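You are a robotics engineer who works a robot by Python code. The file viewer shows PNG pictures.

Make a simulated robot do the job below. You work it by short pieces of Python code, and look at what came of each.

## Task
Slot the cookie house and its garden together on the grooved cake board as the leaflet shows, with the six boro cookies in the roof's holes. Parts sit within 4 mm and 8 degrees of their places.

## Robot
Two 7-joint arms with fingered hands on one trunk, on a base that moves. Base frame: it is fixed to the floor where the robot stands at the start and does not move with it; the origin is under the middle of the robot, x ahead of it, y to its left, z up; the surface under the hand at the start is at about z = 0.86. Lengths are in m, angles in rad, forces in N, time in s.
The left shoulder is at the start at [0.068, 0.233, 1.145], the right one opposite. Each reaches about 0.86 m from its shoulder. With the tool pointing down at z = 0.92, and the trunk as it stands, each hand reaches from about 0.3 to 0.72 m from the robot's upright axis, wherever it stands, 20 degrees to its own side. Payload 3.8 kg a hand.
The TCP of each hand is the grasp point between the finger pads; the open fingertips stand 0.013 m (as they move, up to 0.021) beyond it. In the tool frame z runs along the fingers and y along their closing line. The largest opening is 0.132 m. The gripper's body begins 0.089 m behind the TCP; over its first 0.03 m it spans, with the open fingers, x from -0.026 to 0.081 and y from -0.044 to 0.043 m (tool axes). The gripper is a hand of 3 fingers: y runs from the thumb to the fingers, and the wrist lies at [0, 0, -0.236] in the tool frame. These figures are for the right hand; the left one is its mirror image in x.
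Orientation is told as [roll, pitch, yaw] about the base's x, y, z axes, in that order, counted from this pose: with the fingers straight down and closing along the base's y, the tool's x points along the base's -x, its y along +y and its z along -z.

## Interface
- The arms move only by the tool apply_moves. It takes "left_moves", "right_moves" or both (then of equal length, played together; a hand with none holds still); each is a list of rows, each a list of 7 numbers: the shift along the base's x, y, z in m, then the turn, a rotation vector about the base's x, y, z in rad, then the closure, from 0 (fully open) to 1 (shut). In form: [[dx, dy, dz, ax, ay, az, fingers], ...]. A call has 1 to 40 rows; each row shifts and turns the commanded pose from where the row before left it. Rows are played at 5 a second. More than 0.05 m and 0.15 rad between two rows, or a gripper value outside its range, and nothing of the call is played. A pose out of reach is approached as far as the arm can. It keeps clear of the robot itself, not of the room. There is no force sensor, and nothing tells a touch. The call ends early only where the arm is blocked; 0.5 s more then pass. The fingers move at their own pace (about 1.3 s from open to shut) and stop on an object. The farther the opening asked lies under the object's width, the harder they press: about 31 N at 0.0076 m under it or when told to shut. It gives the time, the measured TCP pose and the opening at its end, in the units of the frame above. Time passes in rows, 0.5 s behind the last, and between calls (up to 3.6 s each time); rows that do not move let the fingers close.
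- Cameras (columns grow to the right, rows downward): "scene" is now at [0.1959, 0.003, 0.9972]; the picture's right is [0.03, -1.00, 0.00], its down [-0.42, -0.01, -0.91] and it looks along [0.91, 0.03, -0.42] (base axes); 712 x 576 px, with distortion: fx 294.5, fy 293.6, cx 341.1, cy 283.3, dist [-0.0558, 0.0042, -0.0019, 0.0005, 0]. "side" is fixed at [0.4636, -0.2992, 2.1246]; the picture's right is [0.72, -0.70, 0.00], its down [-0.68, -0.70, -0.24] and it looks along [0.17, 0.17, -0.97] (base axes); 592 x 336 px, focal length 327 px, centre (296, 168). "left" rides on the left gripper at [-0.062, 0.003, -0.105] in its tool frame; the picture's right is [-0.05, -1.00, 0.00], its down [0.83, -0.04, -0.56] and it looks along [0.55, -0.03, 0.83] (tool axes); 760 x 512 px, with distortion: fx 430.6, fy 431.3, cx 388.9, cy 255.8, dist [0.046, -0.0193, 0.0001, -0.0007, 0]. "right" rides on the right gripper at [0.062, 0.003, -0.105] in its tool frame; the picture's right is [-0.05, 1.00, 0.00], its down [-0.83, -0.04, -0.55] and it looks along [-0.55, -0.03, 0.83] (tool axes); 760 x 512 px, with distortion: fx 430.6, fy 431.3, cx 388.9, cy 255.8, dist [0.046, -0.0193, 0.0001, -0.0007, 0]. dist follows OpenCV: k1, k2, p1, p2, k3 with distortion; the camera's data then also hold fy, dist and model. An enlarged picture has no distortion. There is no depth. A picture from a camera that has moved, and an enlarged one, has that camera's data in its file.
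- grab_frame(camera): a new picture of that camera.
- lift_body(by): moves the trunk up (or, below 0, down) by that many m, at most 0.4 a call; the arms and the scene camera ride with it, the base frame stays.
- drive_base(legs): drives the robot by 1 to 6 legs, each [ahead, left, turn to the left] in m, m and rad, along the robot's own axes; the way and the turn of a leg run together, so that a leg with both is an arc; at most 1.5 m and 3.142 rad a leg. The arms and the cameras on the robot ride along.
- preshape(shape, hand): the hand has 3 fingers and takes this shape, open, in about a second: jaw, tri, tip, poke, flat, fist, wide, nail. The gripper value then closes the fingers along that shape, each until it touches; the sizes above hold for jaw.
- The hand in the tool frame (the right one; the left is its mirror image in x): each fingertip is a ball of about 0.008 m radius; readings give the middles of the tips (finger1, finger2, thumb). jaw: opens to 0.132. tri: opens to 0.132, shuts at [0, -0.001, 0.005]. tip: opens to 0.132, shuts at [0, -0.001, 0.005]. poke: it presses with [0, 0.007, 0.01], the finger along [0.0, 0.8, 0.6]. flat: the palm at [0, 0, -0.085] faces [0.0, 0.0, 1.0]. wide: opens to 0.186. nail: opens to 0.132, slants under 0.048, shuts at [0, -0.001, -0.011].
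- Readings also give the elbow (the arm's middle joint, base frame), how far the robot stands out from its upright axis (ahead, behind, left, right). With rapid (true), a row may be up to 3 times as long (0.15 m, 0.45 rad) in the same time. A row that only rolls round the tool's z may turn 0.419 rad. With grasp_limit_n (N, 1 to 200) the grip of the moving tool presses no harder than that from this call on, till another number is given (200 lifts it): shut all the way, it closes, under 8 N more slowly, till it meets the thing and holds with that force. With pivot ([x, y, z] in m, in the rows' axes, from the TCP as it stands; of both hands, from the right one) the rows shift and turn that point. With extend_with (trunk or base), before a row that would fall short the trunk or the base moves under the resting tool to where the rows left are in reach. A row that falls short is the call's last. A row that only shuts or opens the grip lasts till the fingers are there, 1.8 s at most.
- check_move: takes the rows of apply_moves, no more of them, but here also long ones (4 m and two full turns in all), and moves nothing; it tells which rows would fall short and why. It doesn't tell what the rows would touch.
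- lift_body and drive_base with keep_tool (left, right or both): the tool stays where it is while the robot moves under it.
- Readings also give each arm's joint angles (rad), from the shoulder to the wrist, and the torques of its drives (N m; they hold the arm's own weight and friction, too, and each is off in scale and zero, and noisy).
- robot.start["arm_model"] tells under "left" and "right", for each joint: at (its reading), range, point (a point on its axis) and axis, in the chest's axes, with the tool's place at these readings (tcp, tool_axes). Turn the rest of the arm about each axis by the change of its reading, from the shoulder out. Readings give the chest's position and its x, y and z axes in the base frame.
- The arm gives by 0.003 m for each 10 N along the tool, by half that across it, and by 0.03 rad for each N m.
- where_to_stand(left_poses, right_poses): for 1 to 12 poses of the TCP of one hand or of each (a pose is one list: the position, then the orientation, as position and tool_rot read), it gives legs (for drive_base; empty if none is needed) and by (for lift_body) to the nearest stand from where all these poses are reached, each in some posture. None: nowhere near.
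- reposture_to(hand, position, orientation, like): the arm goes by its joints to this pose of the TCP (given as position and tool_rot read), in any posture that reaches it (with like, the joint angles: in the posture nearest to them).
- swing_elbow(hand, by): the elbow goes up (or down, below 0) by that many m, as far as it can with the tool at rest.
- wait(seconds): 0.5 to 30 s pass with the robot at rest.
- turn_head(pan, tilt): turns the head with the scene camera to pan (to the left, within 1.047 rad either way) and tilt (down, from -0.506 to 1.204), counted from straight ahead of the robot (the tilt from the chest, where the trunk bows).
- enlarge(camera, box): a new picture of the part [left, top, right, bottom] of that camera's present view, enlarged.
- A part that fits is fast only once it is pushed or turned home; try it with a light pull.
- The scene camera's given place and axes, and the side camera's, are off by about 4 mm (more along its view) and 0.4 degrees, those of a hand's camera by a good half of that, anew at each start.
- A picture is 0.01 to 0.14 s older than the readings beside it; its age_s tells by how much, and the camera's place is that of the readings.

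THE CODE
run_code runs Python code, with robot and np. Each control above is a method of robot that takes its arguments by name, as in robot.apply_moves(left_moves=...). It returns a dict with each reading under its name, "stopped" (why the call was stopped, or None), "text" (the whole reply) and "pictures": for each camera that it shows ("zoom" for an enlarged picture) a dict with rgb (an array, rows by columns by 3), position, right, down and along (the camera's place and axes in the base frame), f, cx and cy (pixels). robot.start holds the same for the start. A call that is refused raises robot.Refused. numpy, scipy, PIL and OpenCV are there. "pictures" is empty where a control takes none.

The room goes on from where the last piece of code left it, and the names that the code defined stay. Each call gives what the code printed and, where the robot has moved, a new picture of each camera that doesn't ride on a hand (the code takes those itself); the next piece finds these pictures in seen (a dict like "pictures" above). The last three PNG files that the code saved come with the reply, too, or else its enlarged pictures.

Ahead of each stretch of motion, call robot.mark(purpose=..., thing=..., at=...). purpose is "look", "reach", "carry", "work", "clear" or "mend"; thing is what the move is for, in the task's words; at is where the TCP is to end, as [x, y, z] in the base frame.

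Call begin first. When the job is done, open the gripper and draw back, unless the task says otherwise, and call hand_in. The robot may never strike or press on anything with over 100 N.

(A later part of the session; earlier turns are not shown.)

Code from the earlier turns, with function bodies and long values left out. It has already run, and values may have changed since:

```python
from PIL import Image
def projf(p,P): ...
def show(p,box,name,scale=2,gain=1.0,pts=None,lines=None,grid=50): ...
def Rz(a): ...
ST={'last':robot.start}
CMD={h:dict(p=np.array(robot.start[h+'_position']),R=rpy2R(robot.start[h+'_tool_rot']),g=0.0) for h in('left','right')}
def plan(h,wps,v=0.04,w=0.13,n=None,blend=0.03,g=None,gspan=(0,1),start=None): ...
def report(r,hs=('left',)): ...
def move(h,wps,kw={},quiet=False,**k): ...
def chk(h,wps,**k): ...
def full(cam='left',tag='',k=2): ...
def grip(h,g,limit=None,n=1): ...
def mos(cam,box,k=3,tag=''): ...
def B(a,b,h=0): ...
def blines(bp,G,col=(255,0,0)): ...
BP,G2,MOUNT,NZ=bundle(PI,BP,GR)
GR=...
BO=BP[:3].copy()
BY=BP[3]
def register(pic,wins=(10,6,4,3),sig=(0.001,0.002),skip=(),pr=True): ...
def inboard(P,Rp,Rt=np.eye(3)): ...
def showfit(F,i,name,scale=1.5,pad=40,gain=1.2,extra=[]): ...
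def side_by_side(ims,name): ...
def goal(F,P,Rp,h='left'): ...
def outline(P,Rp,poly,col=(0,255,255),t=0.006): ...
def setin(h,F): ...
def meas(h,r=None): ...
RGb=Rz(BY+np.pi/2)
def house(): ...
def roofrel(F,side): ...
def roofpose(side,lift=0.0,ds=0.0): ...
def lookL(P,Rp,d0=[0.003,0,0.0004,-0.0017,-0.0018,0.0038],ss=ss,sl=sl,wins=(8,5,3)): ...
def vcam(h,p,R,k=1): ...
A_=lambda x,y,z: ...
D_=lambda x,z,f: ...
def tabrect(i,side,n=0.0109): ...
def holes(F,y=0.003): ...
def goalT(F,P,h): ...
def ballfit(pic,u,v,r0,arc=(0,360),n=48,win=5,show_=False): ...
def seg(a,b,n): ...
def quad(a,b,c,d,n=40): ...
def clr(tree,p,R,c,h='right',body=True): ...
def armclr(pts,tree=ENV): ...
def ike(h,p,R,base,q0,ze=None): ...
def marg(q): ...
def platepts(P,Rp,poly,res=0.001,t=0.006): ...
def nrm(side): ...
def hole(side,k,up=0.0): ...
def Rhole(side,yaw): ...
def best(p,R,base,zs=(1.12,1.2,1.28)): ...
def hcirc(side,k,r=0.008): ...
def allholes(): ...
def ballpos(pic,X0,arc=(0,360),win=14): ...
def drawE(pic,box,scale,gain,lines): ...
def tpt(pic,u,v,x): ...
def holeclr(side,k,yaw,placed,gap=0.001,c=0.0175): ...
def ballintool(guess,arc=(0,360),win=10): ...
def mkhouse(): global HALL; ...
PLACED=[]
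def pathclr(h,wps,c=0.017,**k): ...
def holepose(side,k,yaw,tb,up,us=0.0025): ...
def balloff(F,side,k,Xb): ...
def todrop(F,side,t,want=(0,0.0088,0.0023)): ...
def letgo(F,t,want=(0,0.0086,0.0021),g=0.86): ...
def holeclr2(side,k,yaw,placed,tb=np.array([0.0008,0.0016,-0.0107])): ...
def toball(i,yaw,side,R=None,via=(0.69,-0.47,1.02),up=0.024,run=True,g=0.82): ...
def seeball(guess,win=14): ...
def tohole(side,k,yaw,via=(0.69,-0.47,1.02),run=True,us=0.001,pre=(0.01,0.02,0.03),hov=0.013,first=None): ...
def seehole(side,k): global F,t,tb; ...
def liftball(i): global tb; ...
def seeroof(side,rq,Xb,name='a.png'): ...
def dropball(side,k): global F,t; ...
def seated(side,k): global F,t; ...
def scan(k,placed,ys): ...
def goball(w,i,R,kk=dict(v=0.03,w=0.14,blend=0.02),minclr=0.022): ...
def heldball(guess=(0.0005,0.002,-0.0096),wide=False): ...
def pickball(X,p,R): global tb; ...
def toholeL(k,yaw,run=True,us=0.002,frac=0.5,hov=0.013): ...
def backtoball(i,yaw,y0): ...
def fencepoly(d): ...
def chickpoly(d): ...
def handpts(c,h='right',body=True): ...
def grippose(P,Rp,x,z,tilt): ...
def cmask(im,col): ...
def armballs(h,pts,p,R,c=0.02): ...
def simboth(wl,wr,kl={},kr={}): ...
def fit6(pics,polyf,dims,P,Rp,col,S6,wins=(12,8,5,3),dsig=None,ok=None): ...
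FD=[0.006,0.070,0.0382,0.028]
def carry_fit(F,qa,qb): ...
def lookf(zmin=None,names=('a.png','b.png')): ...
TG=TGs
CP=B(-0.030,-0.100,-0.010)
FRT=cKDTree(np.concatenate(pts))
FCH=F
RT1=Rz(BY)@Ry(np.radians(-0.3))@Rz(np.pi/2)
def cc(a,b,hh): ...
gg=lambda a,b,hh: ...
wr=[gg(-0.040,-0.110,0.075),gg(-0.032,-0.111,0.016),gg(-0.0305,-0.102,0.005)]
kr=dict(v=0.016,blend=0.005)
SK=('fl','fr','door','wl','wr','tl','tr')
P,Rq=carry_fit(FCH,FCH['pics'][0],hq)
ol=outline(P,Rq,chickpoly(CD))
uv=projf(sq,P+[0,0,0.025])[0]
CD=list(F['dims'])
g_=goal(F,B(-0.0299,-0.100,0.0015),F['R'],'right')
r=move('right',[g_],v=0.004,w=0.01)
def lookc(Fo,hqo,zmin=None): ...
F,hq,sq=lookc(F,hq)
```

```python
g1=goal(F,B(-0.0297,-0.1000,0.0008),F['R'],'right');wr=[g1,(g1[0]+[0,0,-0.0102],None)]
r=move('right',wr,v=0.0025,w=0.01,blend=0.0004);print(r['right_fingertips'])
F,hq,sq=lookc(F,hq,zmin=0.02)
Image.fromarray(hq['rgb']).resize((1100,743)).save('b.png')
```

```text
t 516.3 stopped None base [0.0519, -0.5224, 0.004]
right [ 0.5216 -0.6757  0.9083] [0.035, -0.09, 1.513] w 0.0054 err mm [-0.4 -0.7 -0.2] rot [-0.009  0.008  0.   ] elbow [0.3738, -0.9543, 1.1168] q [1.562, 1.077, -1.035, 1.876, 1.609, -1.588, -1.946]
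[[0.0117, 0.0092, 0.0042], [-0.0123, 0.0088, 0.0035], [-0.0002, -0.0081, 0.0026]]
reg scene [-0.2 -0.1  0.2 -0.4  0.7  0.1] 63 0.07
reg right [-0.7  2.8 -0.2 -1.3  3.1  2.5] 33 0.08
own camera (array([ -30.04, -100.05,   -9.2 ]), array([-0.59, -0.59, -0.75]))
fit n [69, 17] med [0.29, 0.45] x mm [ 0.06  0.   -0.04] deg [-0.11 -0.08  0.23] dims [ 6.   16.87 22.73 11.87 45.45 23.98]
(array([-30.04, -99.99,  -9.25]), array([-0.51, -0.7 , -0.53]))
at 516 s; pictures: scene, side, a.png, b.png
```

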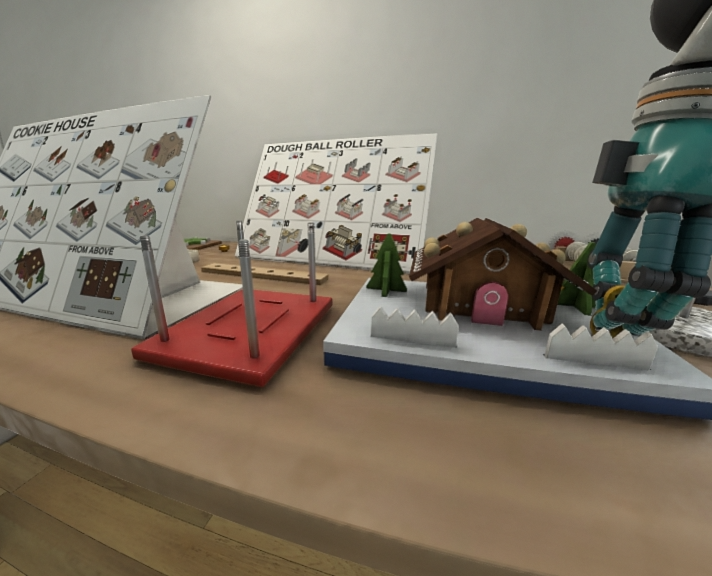

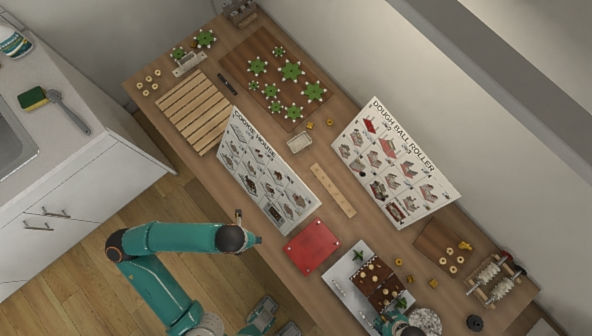

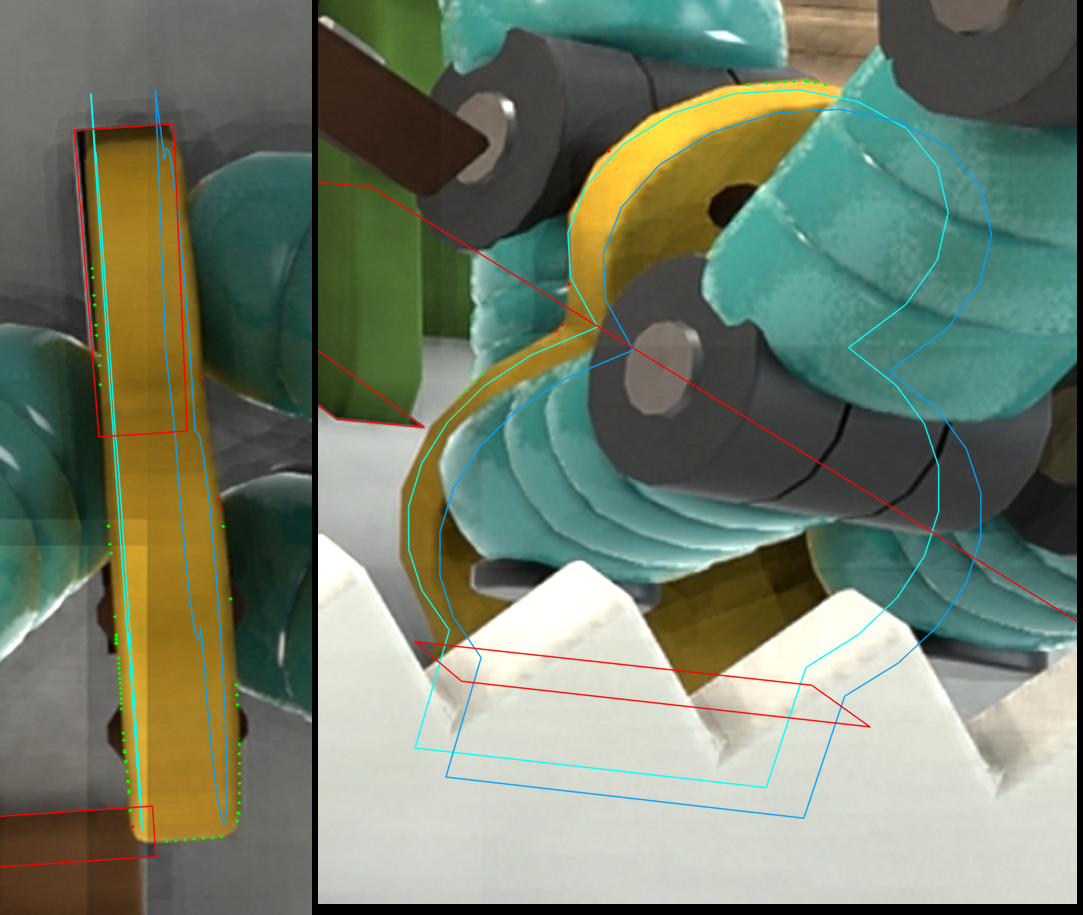

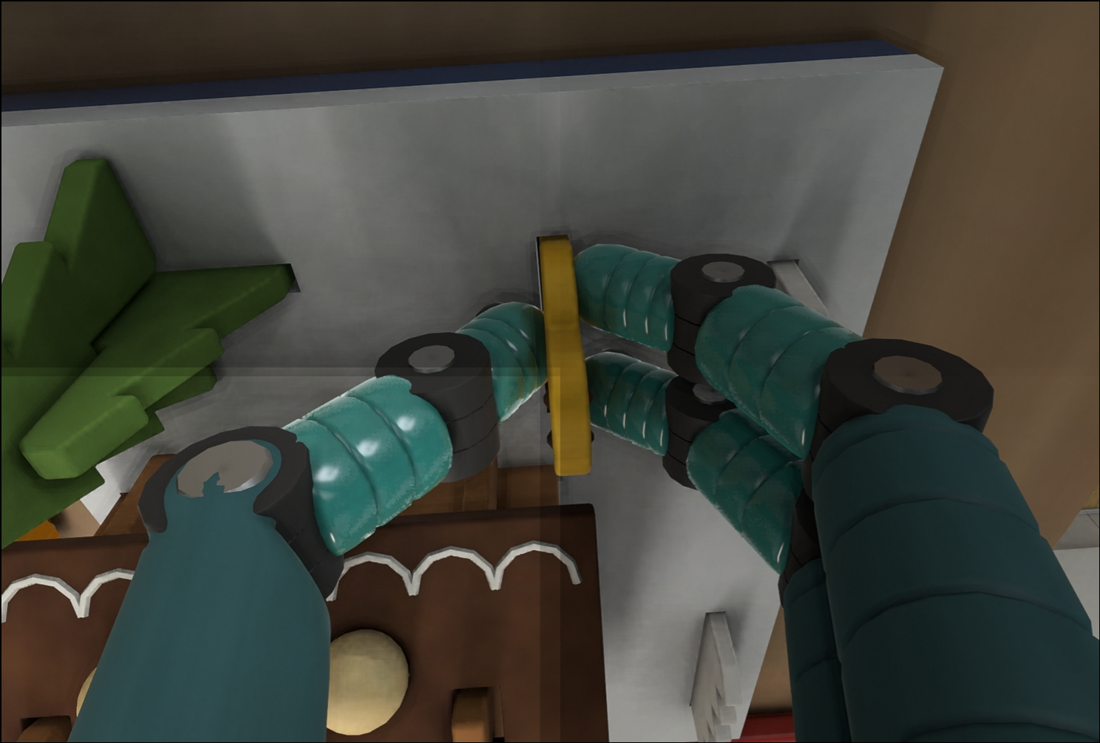

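```python
p,R=meas('right');print([round(1000*clr(t,p,R,0.0155),1) for t in(HALL,FRT)])
end=np.array([0.41,-0.70,1.06])
robot.mark(purpose='clear',thing='chick',at=end.tolist())
r=grip('right',0.895)
hq=full('right');show(hq,[560,220,1100,700],'a.png',scale=1.8,gain=1.4,grid=50)
p0=CMD['right']['p']
wr=[(p0+Rz(BY)@[0,-0.012,0.02],None),(p0+Rz(BY)@[0,-0.018,0.075],None),(end,Rz(-0.5)@CMD['right']['R'])];kr=dict(v=0.018,blend=0.008,g=0.3,gspan=(0.6,1))
pathclr('right',wr,c=0.0155,**kr);rows,_=plan('right',wr,**kr);pp=p0.copy();o=[]
for q in rows[:7]: pp=pp+q[:3];o.append(round(1000*clr(FRT,pp,R,0.0155),1))
print(o,np.array(rows)[:,[0,1,2,6]].round(3));chk('right',wr,**kr)
```

```text
[np.float64(11.0), np.float64(4.8)]
t 517.5 stopped None base [0.0519, -0.5224, 0.004]
right [ 0.5216 -0.6757  0.9084] [0.035, -0.09, 1.513] w 0.015 err mm [-0.4 -0.7 -0.1] rot [-0.009  0.008  0.   ] elbow [0.3738, -0.9543, 1.1168] q [1.564, 1.077, -1.035, 1.876, 1.609, -1.588, -1.946]
[[0.0125, 0.0143, 0.0056], [-0.0119, 0.0138, 0.0046], [0.0001, -0.0148, 0.0046]]
14 rows; hand clr 0.070 arm clr 0.100 margin 0.27 [ 1.78  1.36 -0.81  2.23  2.01 -1.74 -1.2 ] [ 0.326 -0.998  1.204]
  house/balls [ 14  14  17  28  41  55  67  78  91 106 121 138 150 154]
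[np.float64(7.1), np.float64(14.8), np.float64(27.2), np.float64(38.7), np.float64(53.5), np.float64(62.9), np.float64(70.7)] [[-0.    -0.002  0.004  0.895]
 [-0.    -0.007  0.011  0.895]
 [-0.    -0.004  0.017  0.895]
 [-0.    -0.002  0.018  0.895]
 [-0.    -0.002  0.018  0.895]
 [-0.009 -0.001  0.013  0.895]
 [-0.015 -0.001  0.01   0.895]
 [-0.015 -0.001  0.01   0.895]
 [-0.015 -0.001  0.01   0.831]
 [-0.015 -0.001  0.01   0.725]
 [-0.015 -0.001  0.01   0.619]
 [-0.015 -0.001  0.01   0.513]
 [-0.011 -0.001  0.008  0.406]
 [-0.004 -0.     0.003  0.3  ]]
14 every row is in reach
right fingertips at the last pose, as now bent (base frame): [[0.392, -0.702, 1.054], [0.405, -0.682, 1.056], [0.423, -0.707, 1.055]]
at 518 s; pictures: scene, side, a.png
```

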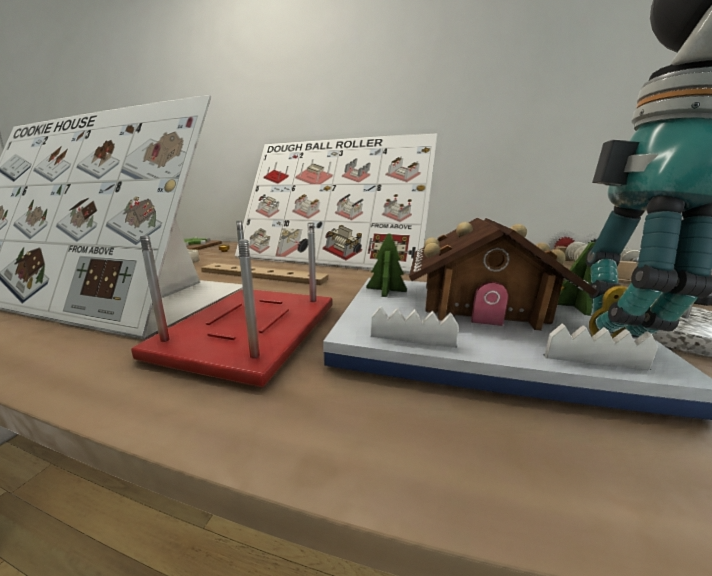

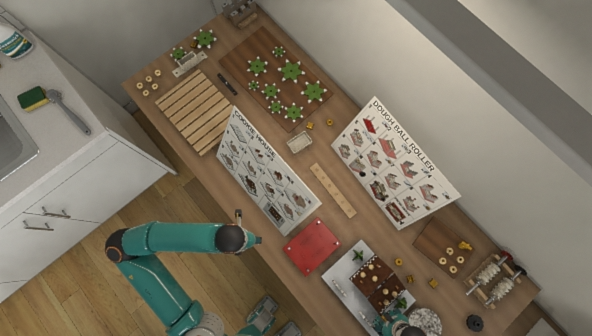

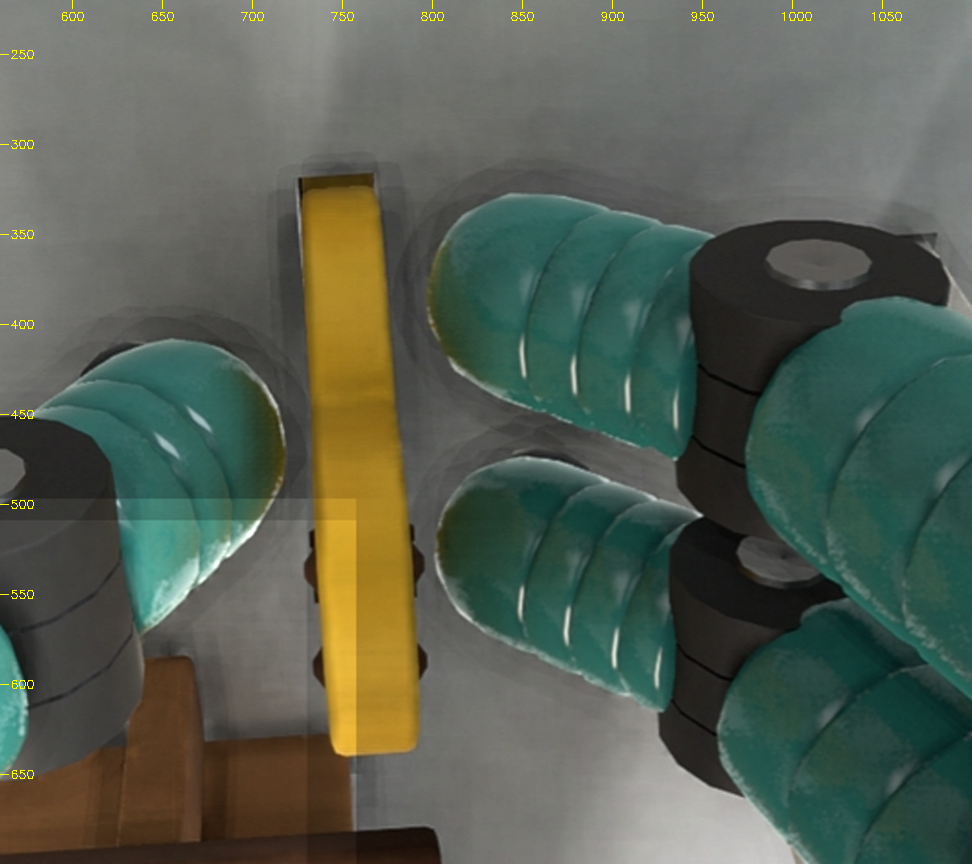

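```python
kr=dict(v=0.018,blend=0.008,g=0.0,gspan=(0.5,1));b,eb=plan('right',wr,**kr);n=len(b)
a=[[0]*6+[float(CMD['left']['g']*min(1,max(0,(n-1-i)/(n*0.5))))] for i in range(n)]
r=robot.apply_moves(left_moves=a,right_moves=b);CMD['right']=eb;CMD['left']['g']=0.0;ST['last']=r;report(r,('left','right'))
sq=register(mos('scene',[315,200,704,425],5),sig=(0.002,0.002),skip=SK+('chick',));sq['zmin']=BO[2]+0.02
F=fit6([sq],chickpoly,CD,CP,RGb,'yellow',[0.001,0.0002,0.002,0.01,0.02,0.002],wins=(8,6,4,3));print('chick',inboard(F['P'],F['R'],Rz(np.pi/2)));ims=[showfit(F,0,None,1.8,gain=1.5)]
sq['zmin']=BO[2]+0.001
for h in TG:
    F=fit6([sq],fencepoly,FD,B(*TG[h],-0.01),RGb,'white',[0.001,0.0001,0.002,0.01,0.02,0.002],wins=(8,6,4,3));print(h,'fence',inboard(F['P'],F['R'],Rz(np.pi/2)));ims.append(showfit(F,0,None,1.1))
side_by_side(ims,'b.png');show(sq,[0,40,2150,1250],'a.png',scale=0.8,grid=0)
hq=full('right');Image.fromarray(hq['rgb']).save('c.png')
```

```text
t 521.0 stopped None base [0.0519, -0.5224, 0.004]
left [ 0.3707 -0.1704  1.081 ] [-0.003, -0.004, 0.792] w 0.1254 err mm [ 0.9 -0.4  0.3] rot [ 0.001 -0.005 -0.006] elbow [0.15, 0.0158, 1.243] q [2.061, 1.96, -1.206, 2.231, -1.04, 1.778, 0.026]
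right [ 0.4108 -0.6989  1.0603] [0.037, -0.093, 1.006] w 0.1257 err mm [0.8 1.1 0.3] rot [-0.001  0.012 -0.006] elbow [0.3264, -0.9973, 1.2093] q [1.813, 1.356, -0.838, 2.225, 2.021, -1.726, -1.194]
reg scene [-0.1 -0.2  0.2 -0.5  0.4  0.1] 63 0.05
fit n [103] med [0.86] x mm [ 0.42 -0.03  0.07] deg [ 0.04 -0.02  0.  ] dims [ 6.   16.87 22.73 11.87 45.45 23.98]
chick (array([-29.97, -99.58,  -9.93]), array([0.02, 0.04, 0.  ]))
fit n [193] med [0.23] x mm [ 0.4  -0.01 -0.22] deg [-0.09  0.1  -0.01] dims [ 6.  70.  38.2 28. ]
left fence (array([-77.99,  68.4 , -10.22]), array([-0.1 , -0.09, -0.01]))
fit n [240] med [0.36] x mm [-0.18  0.   -0.06] deg [ 0.11  0.03 -0.22] dims [ 6.  70.  38.2 28. ]
right fence (array([-78.  , -68.18, -10.06]), array([-0.03,  0.11, -0.22]))
at 521 s; pictures: scene, side, a.png, c.png
```

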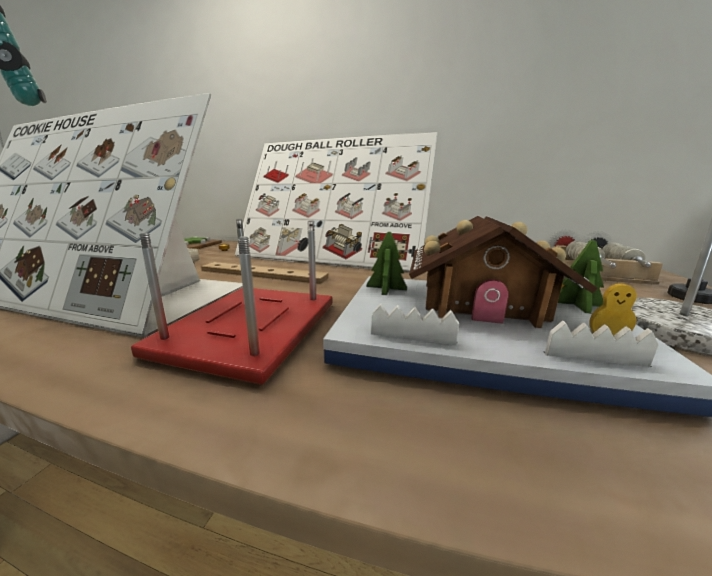

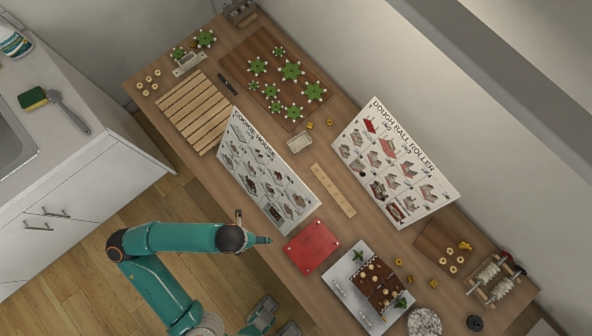

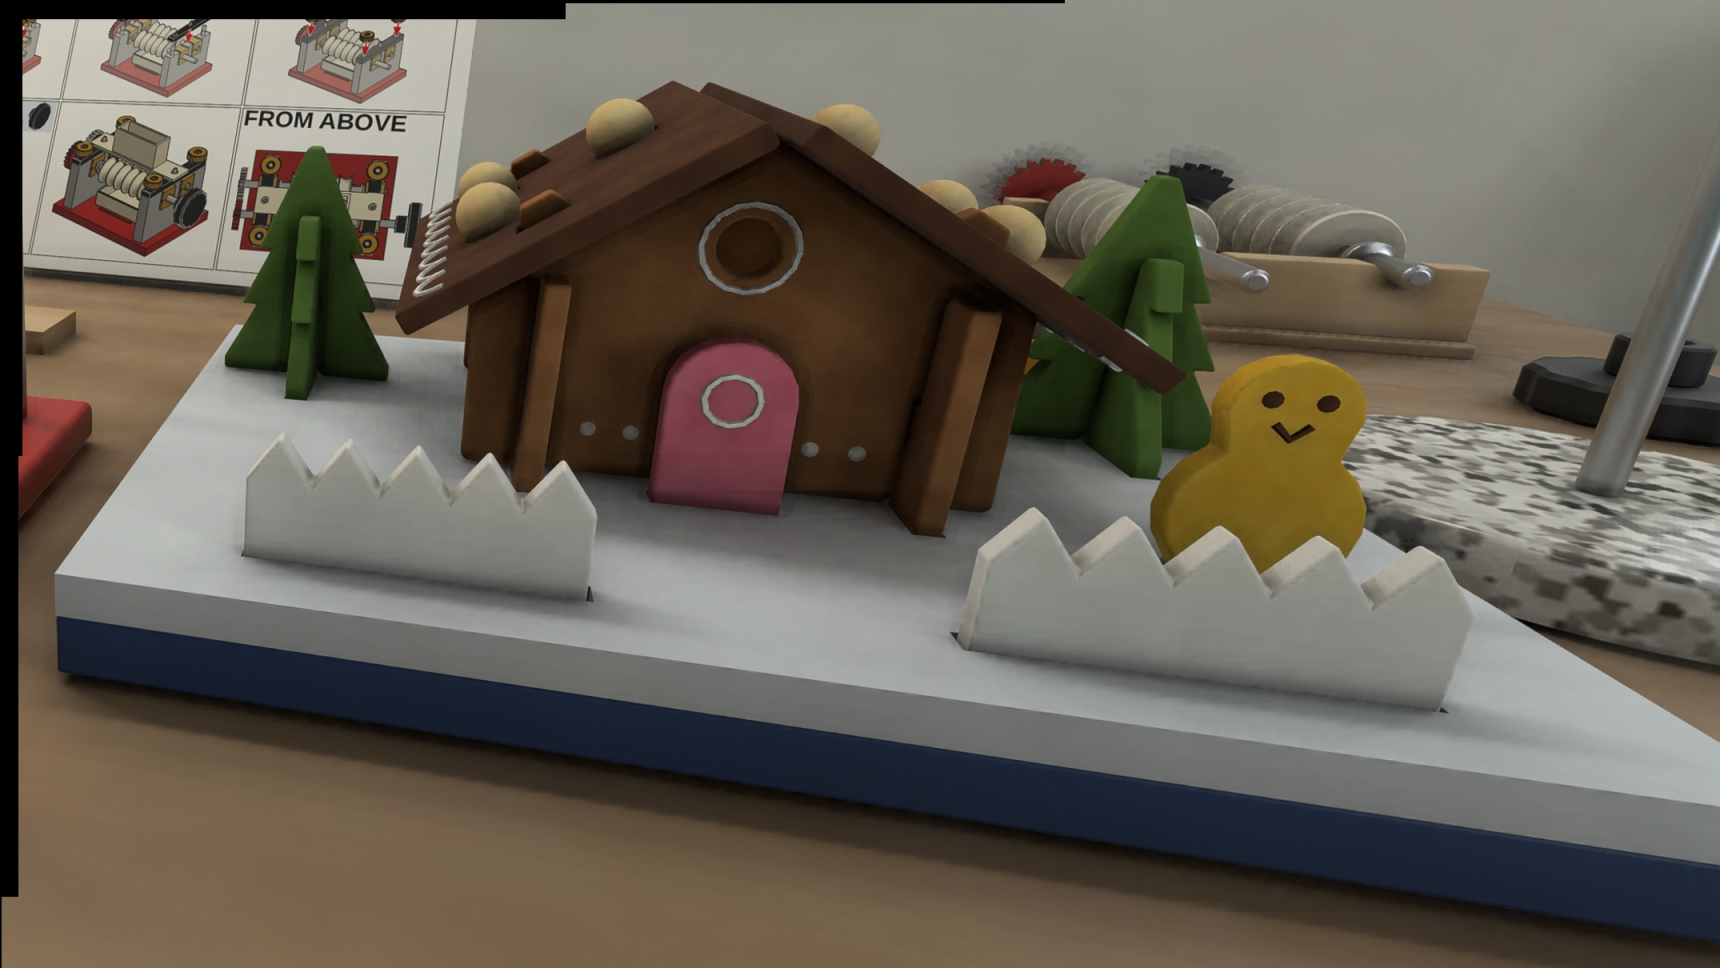

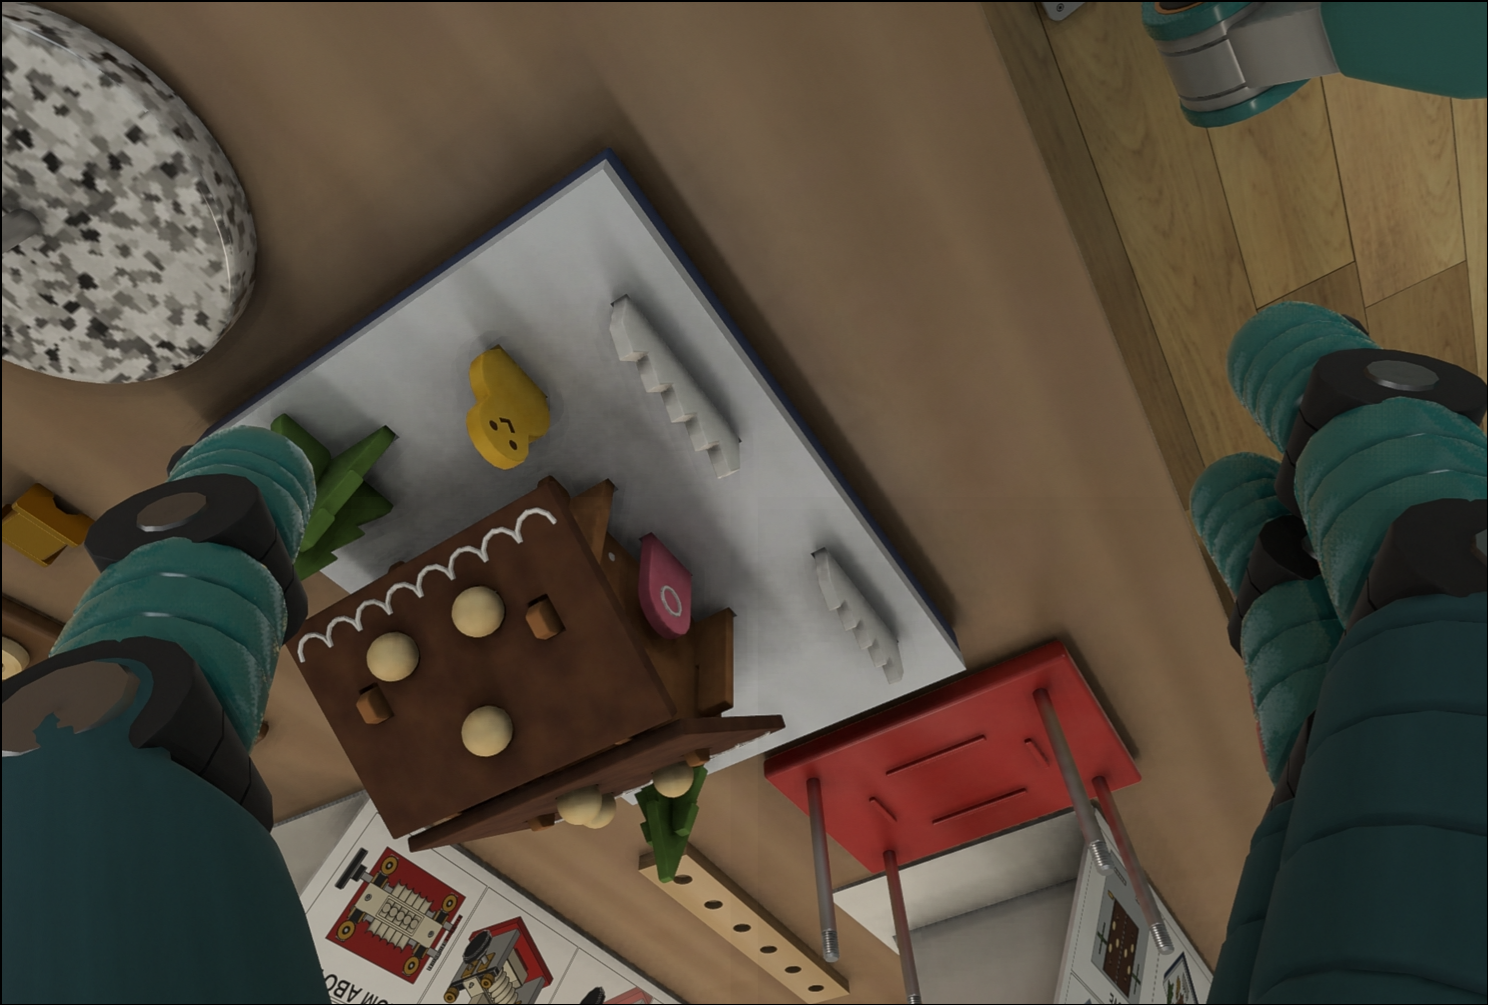

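```python
z=mos('scene',[0,180,170,330],6);Image.fromarray(z['rgb']).save('a.png')
sd=register(mos('side',[318,232,420,328],6),sig=(0.003,0.003),skip=SK+('chick',))
bl=[hole(s,k_,0.003) for s,k_ in PLACED]
show(sd,[0,0,sd['rgb'].shape[1],sd['rgb'].shape[0]],'b.png',scale=1.5,pts=bl,grid=0)
show(sq,[300,60,1600,700],'c.png',scale=1.1,pts=bl,grid=0)
```

```text
reg side [0.5 0.9 0.7 0.6 0.4 0.7] 80 0.08
at 521 s; pictures: a.png, b.png, c.png
```

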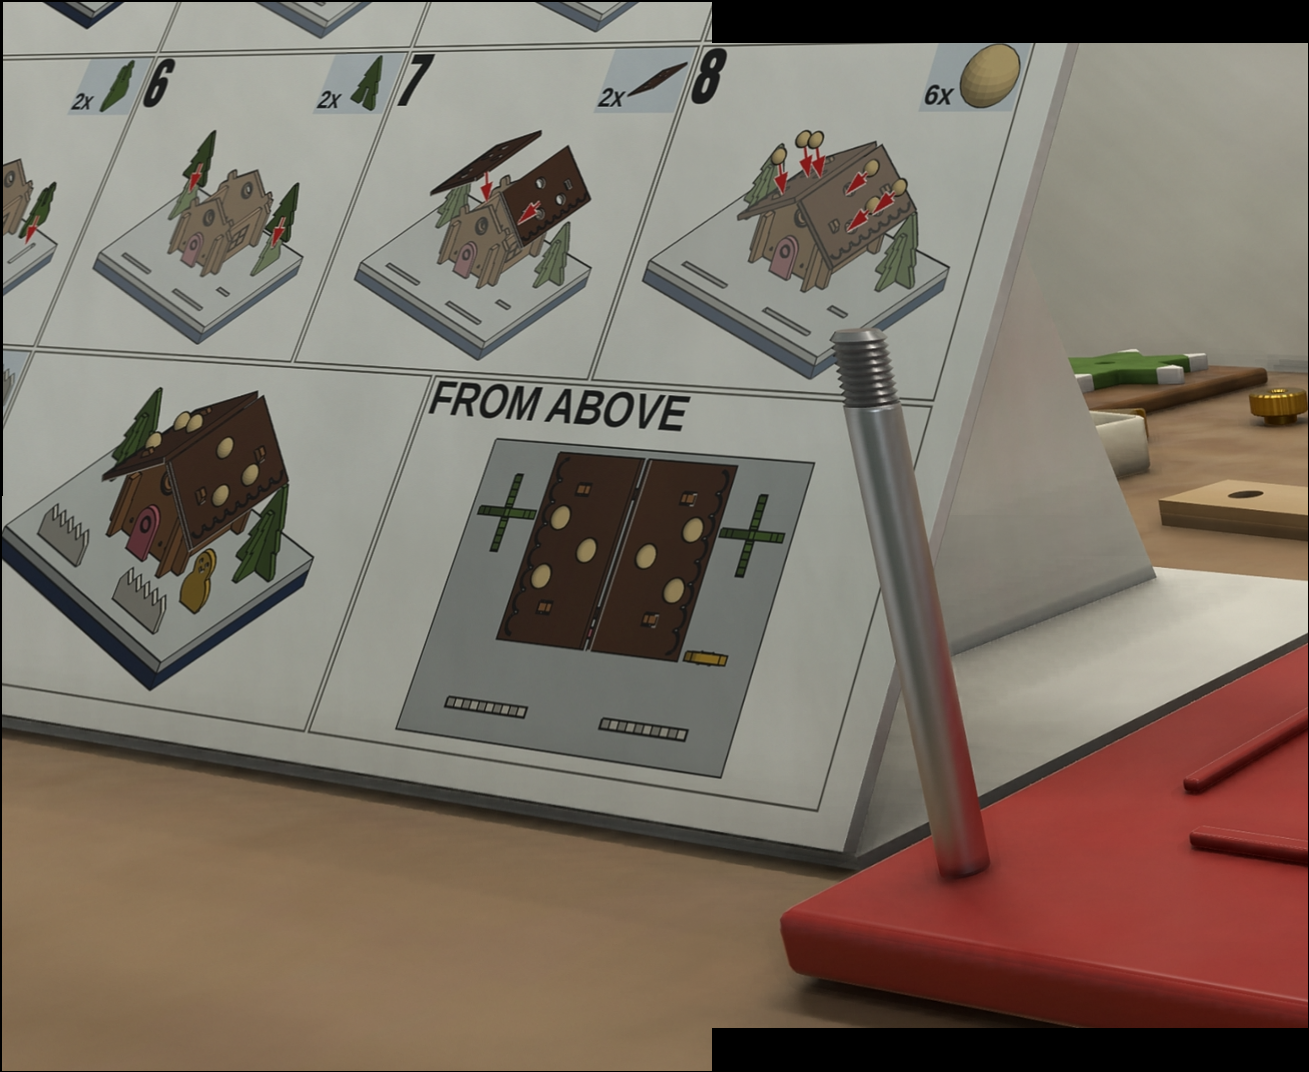

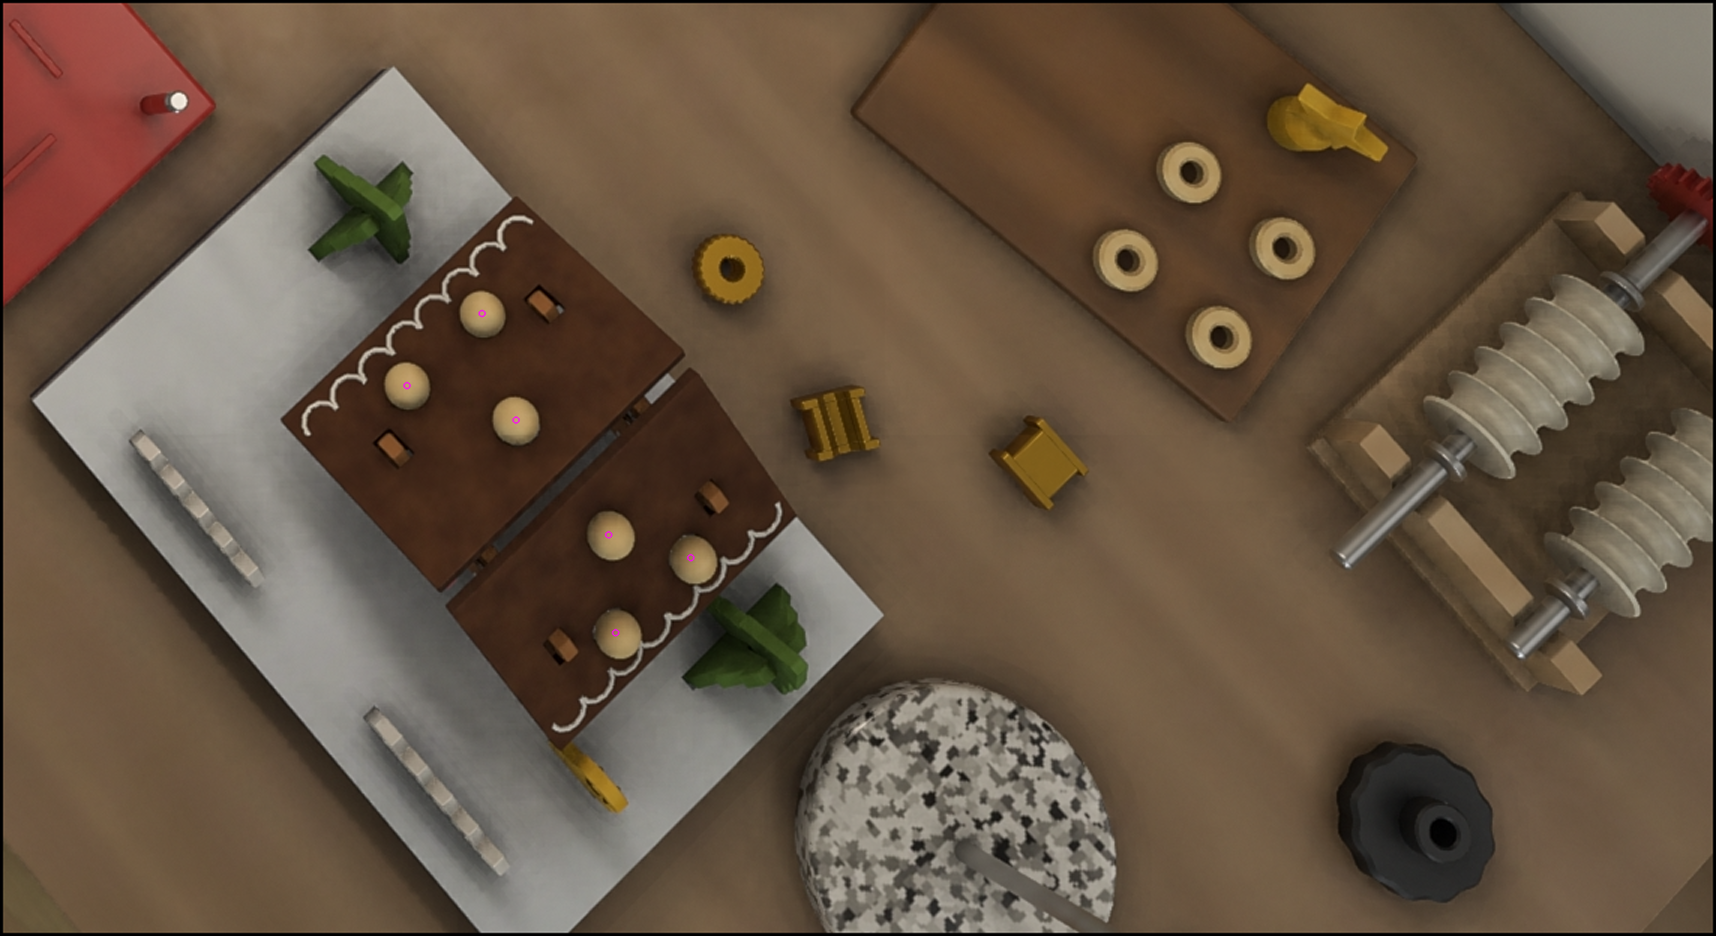

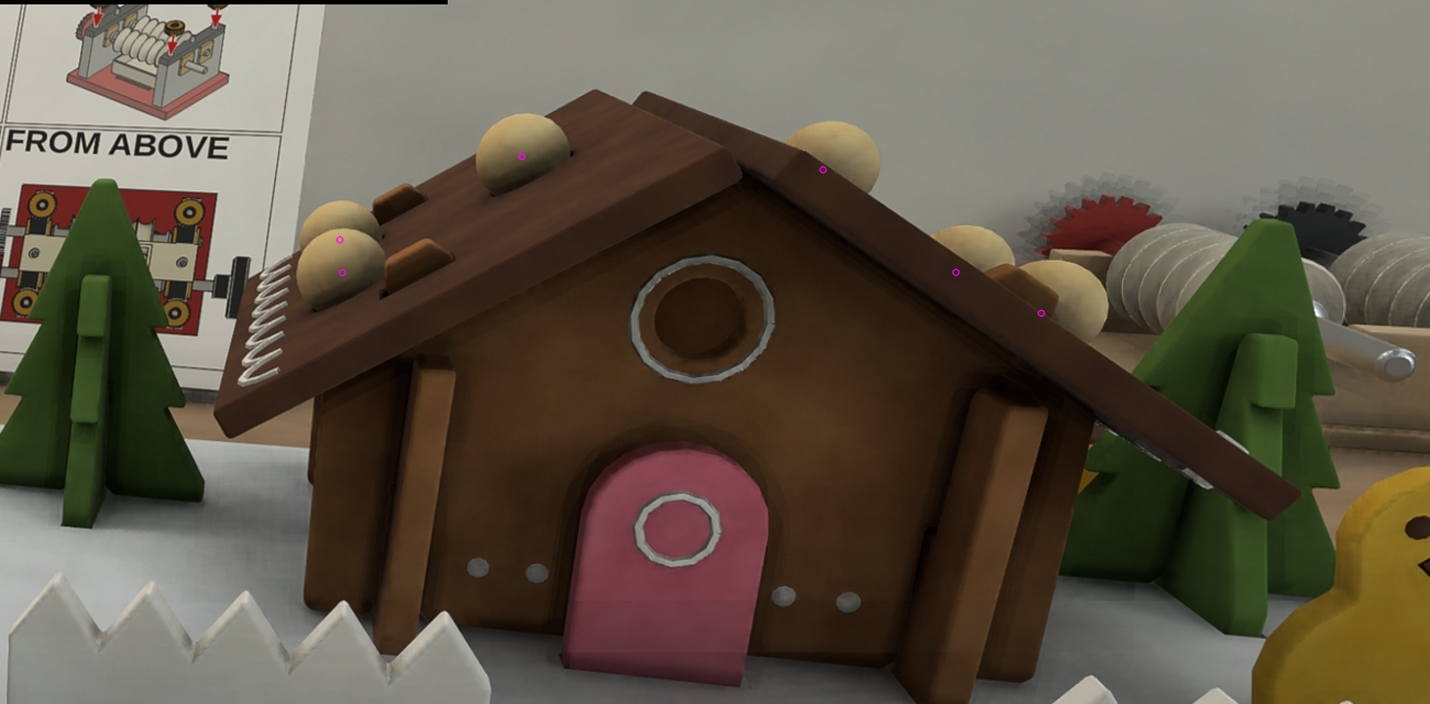

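Request:
hand_in()

```text
Handed in.
```

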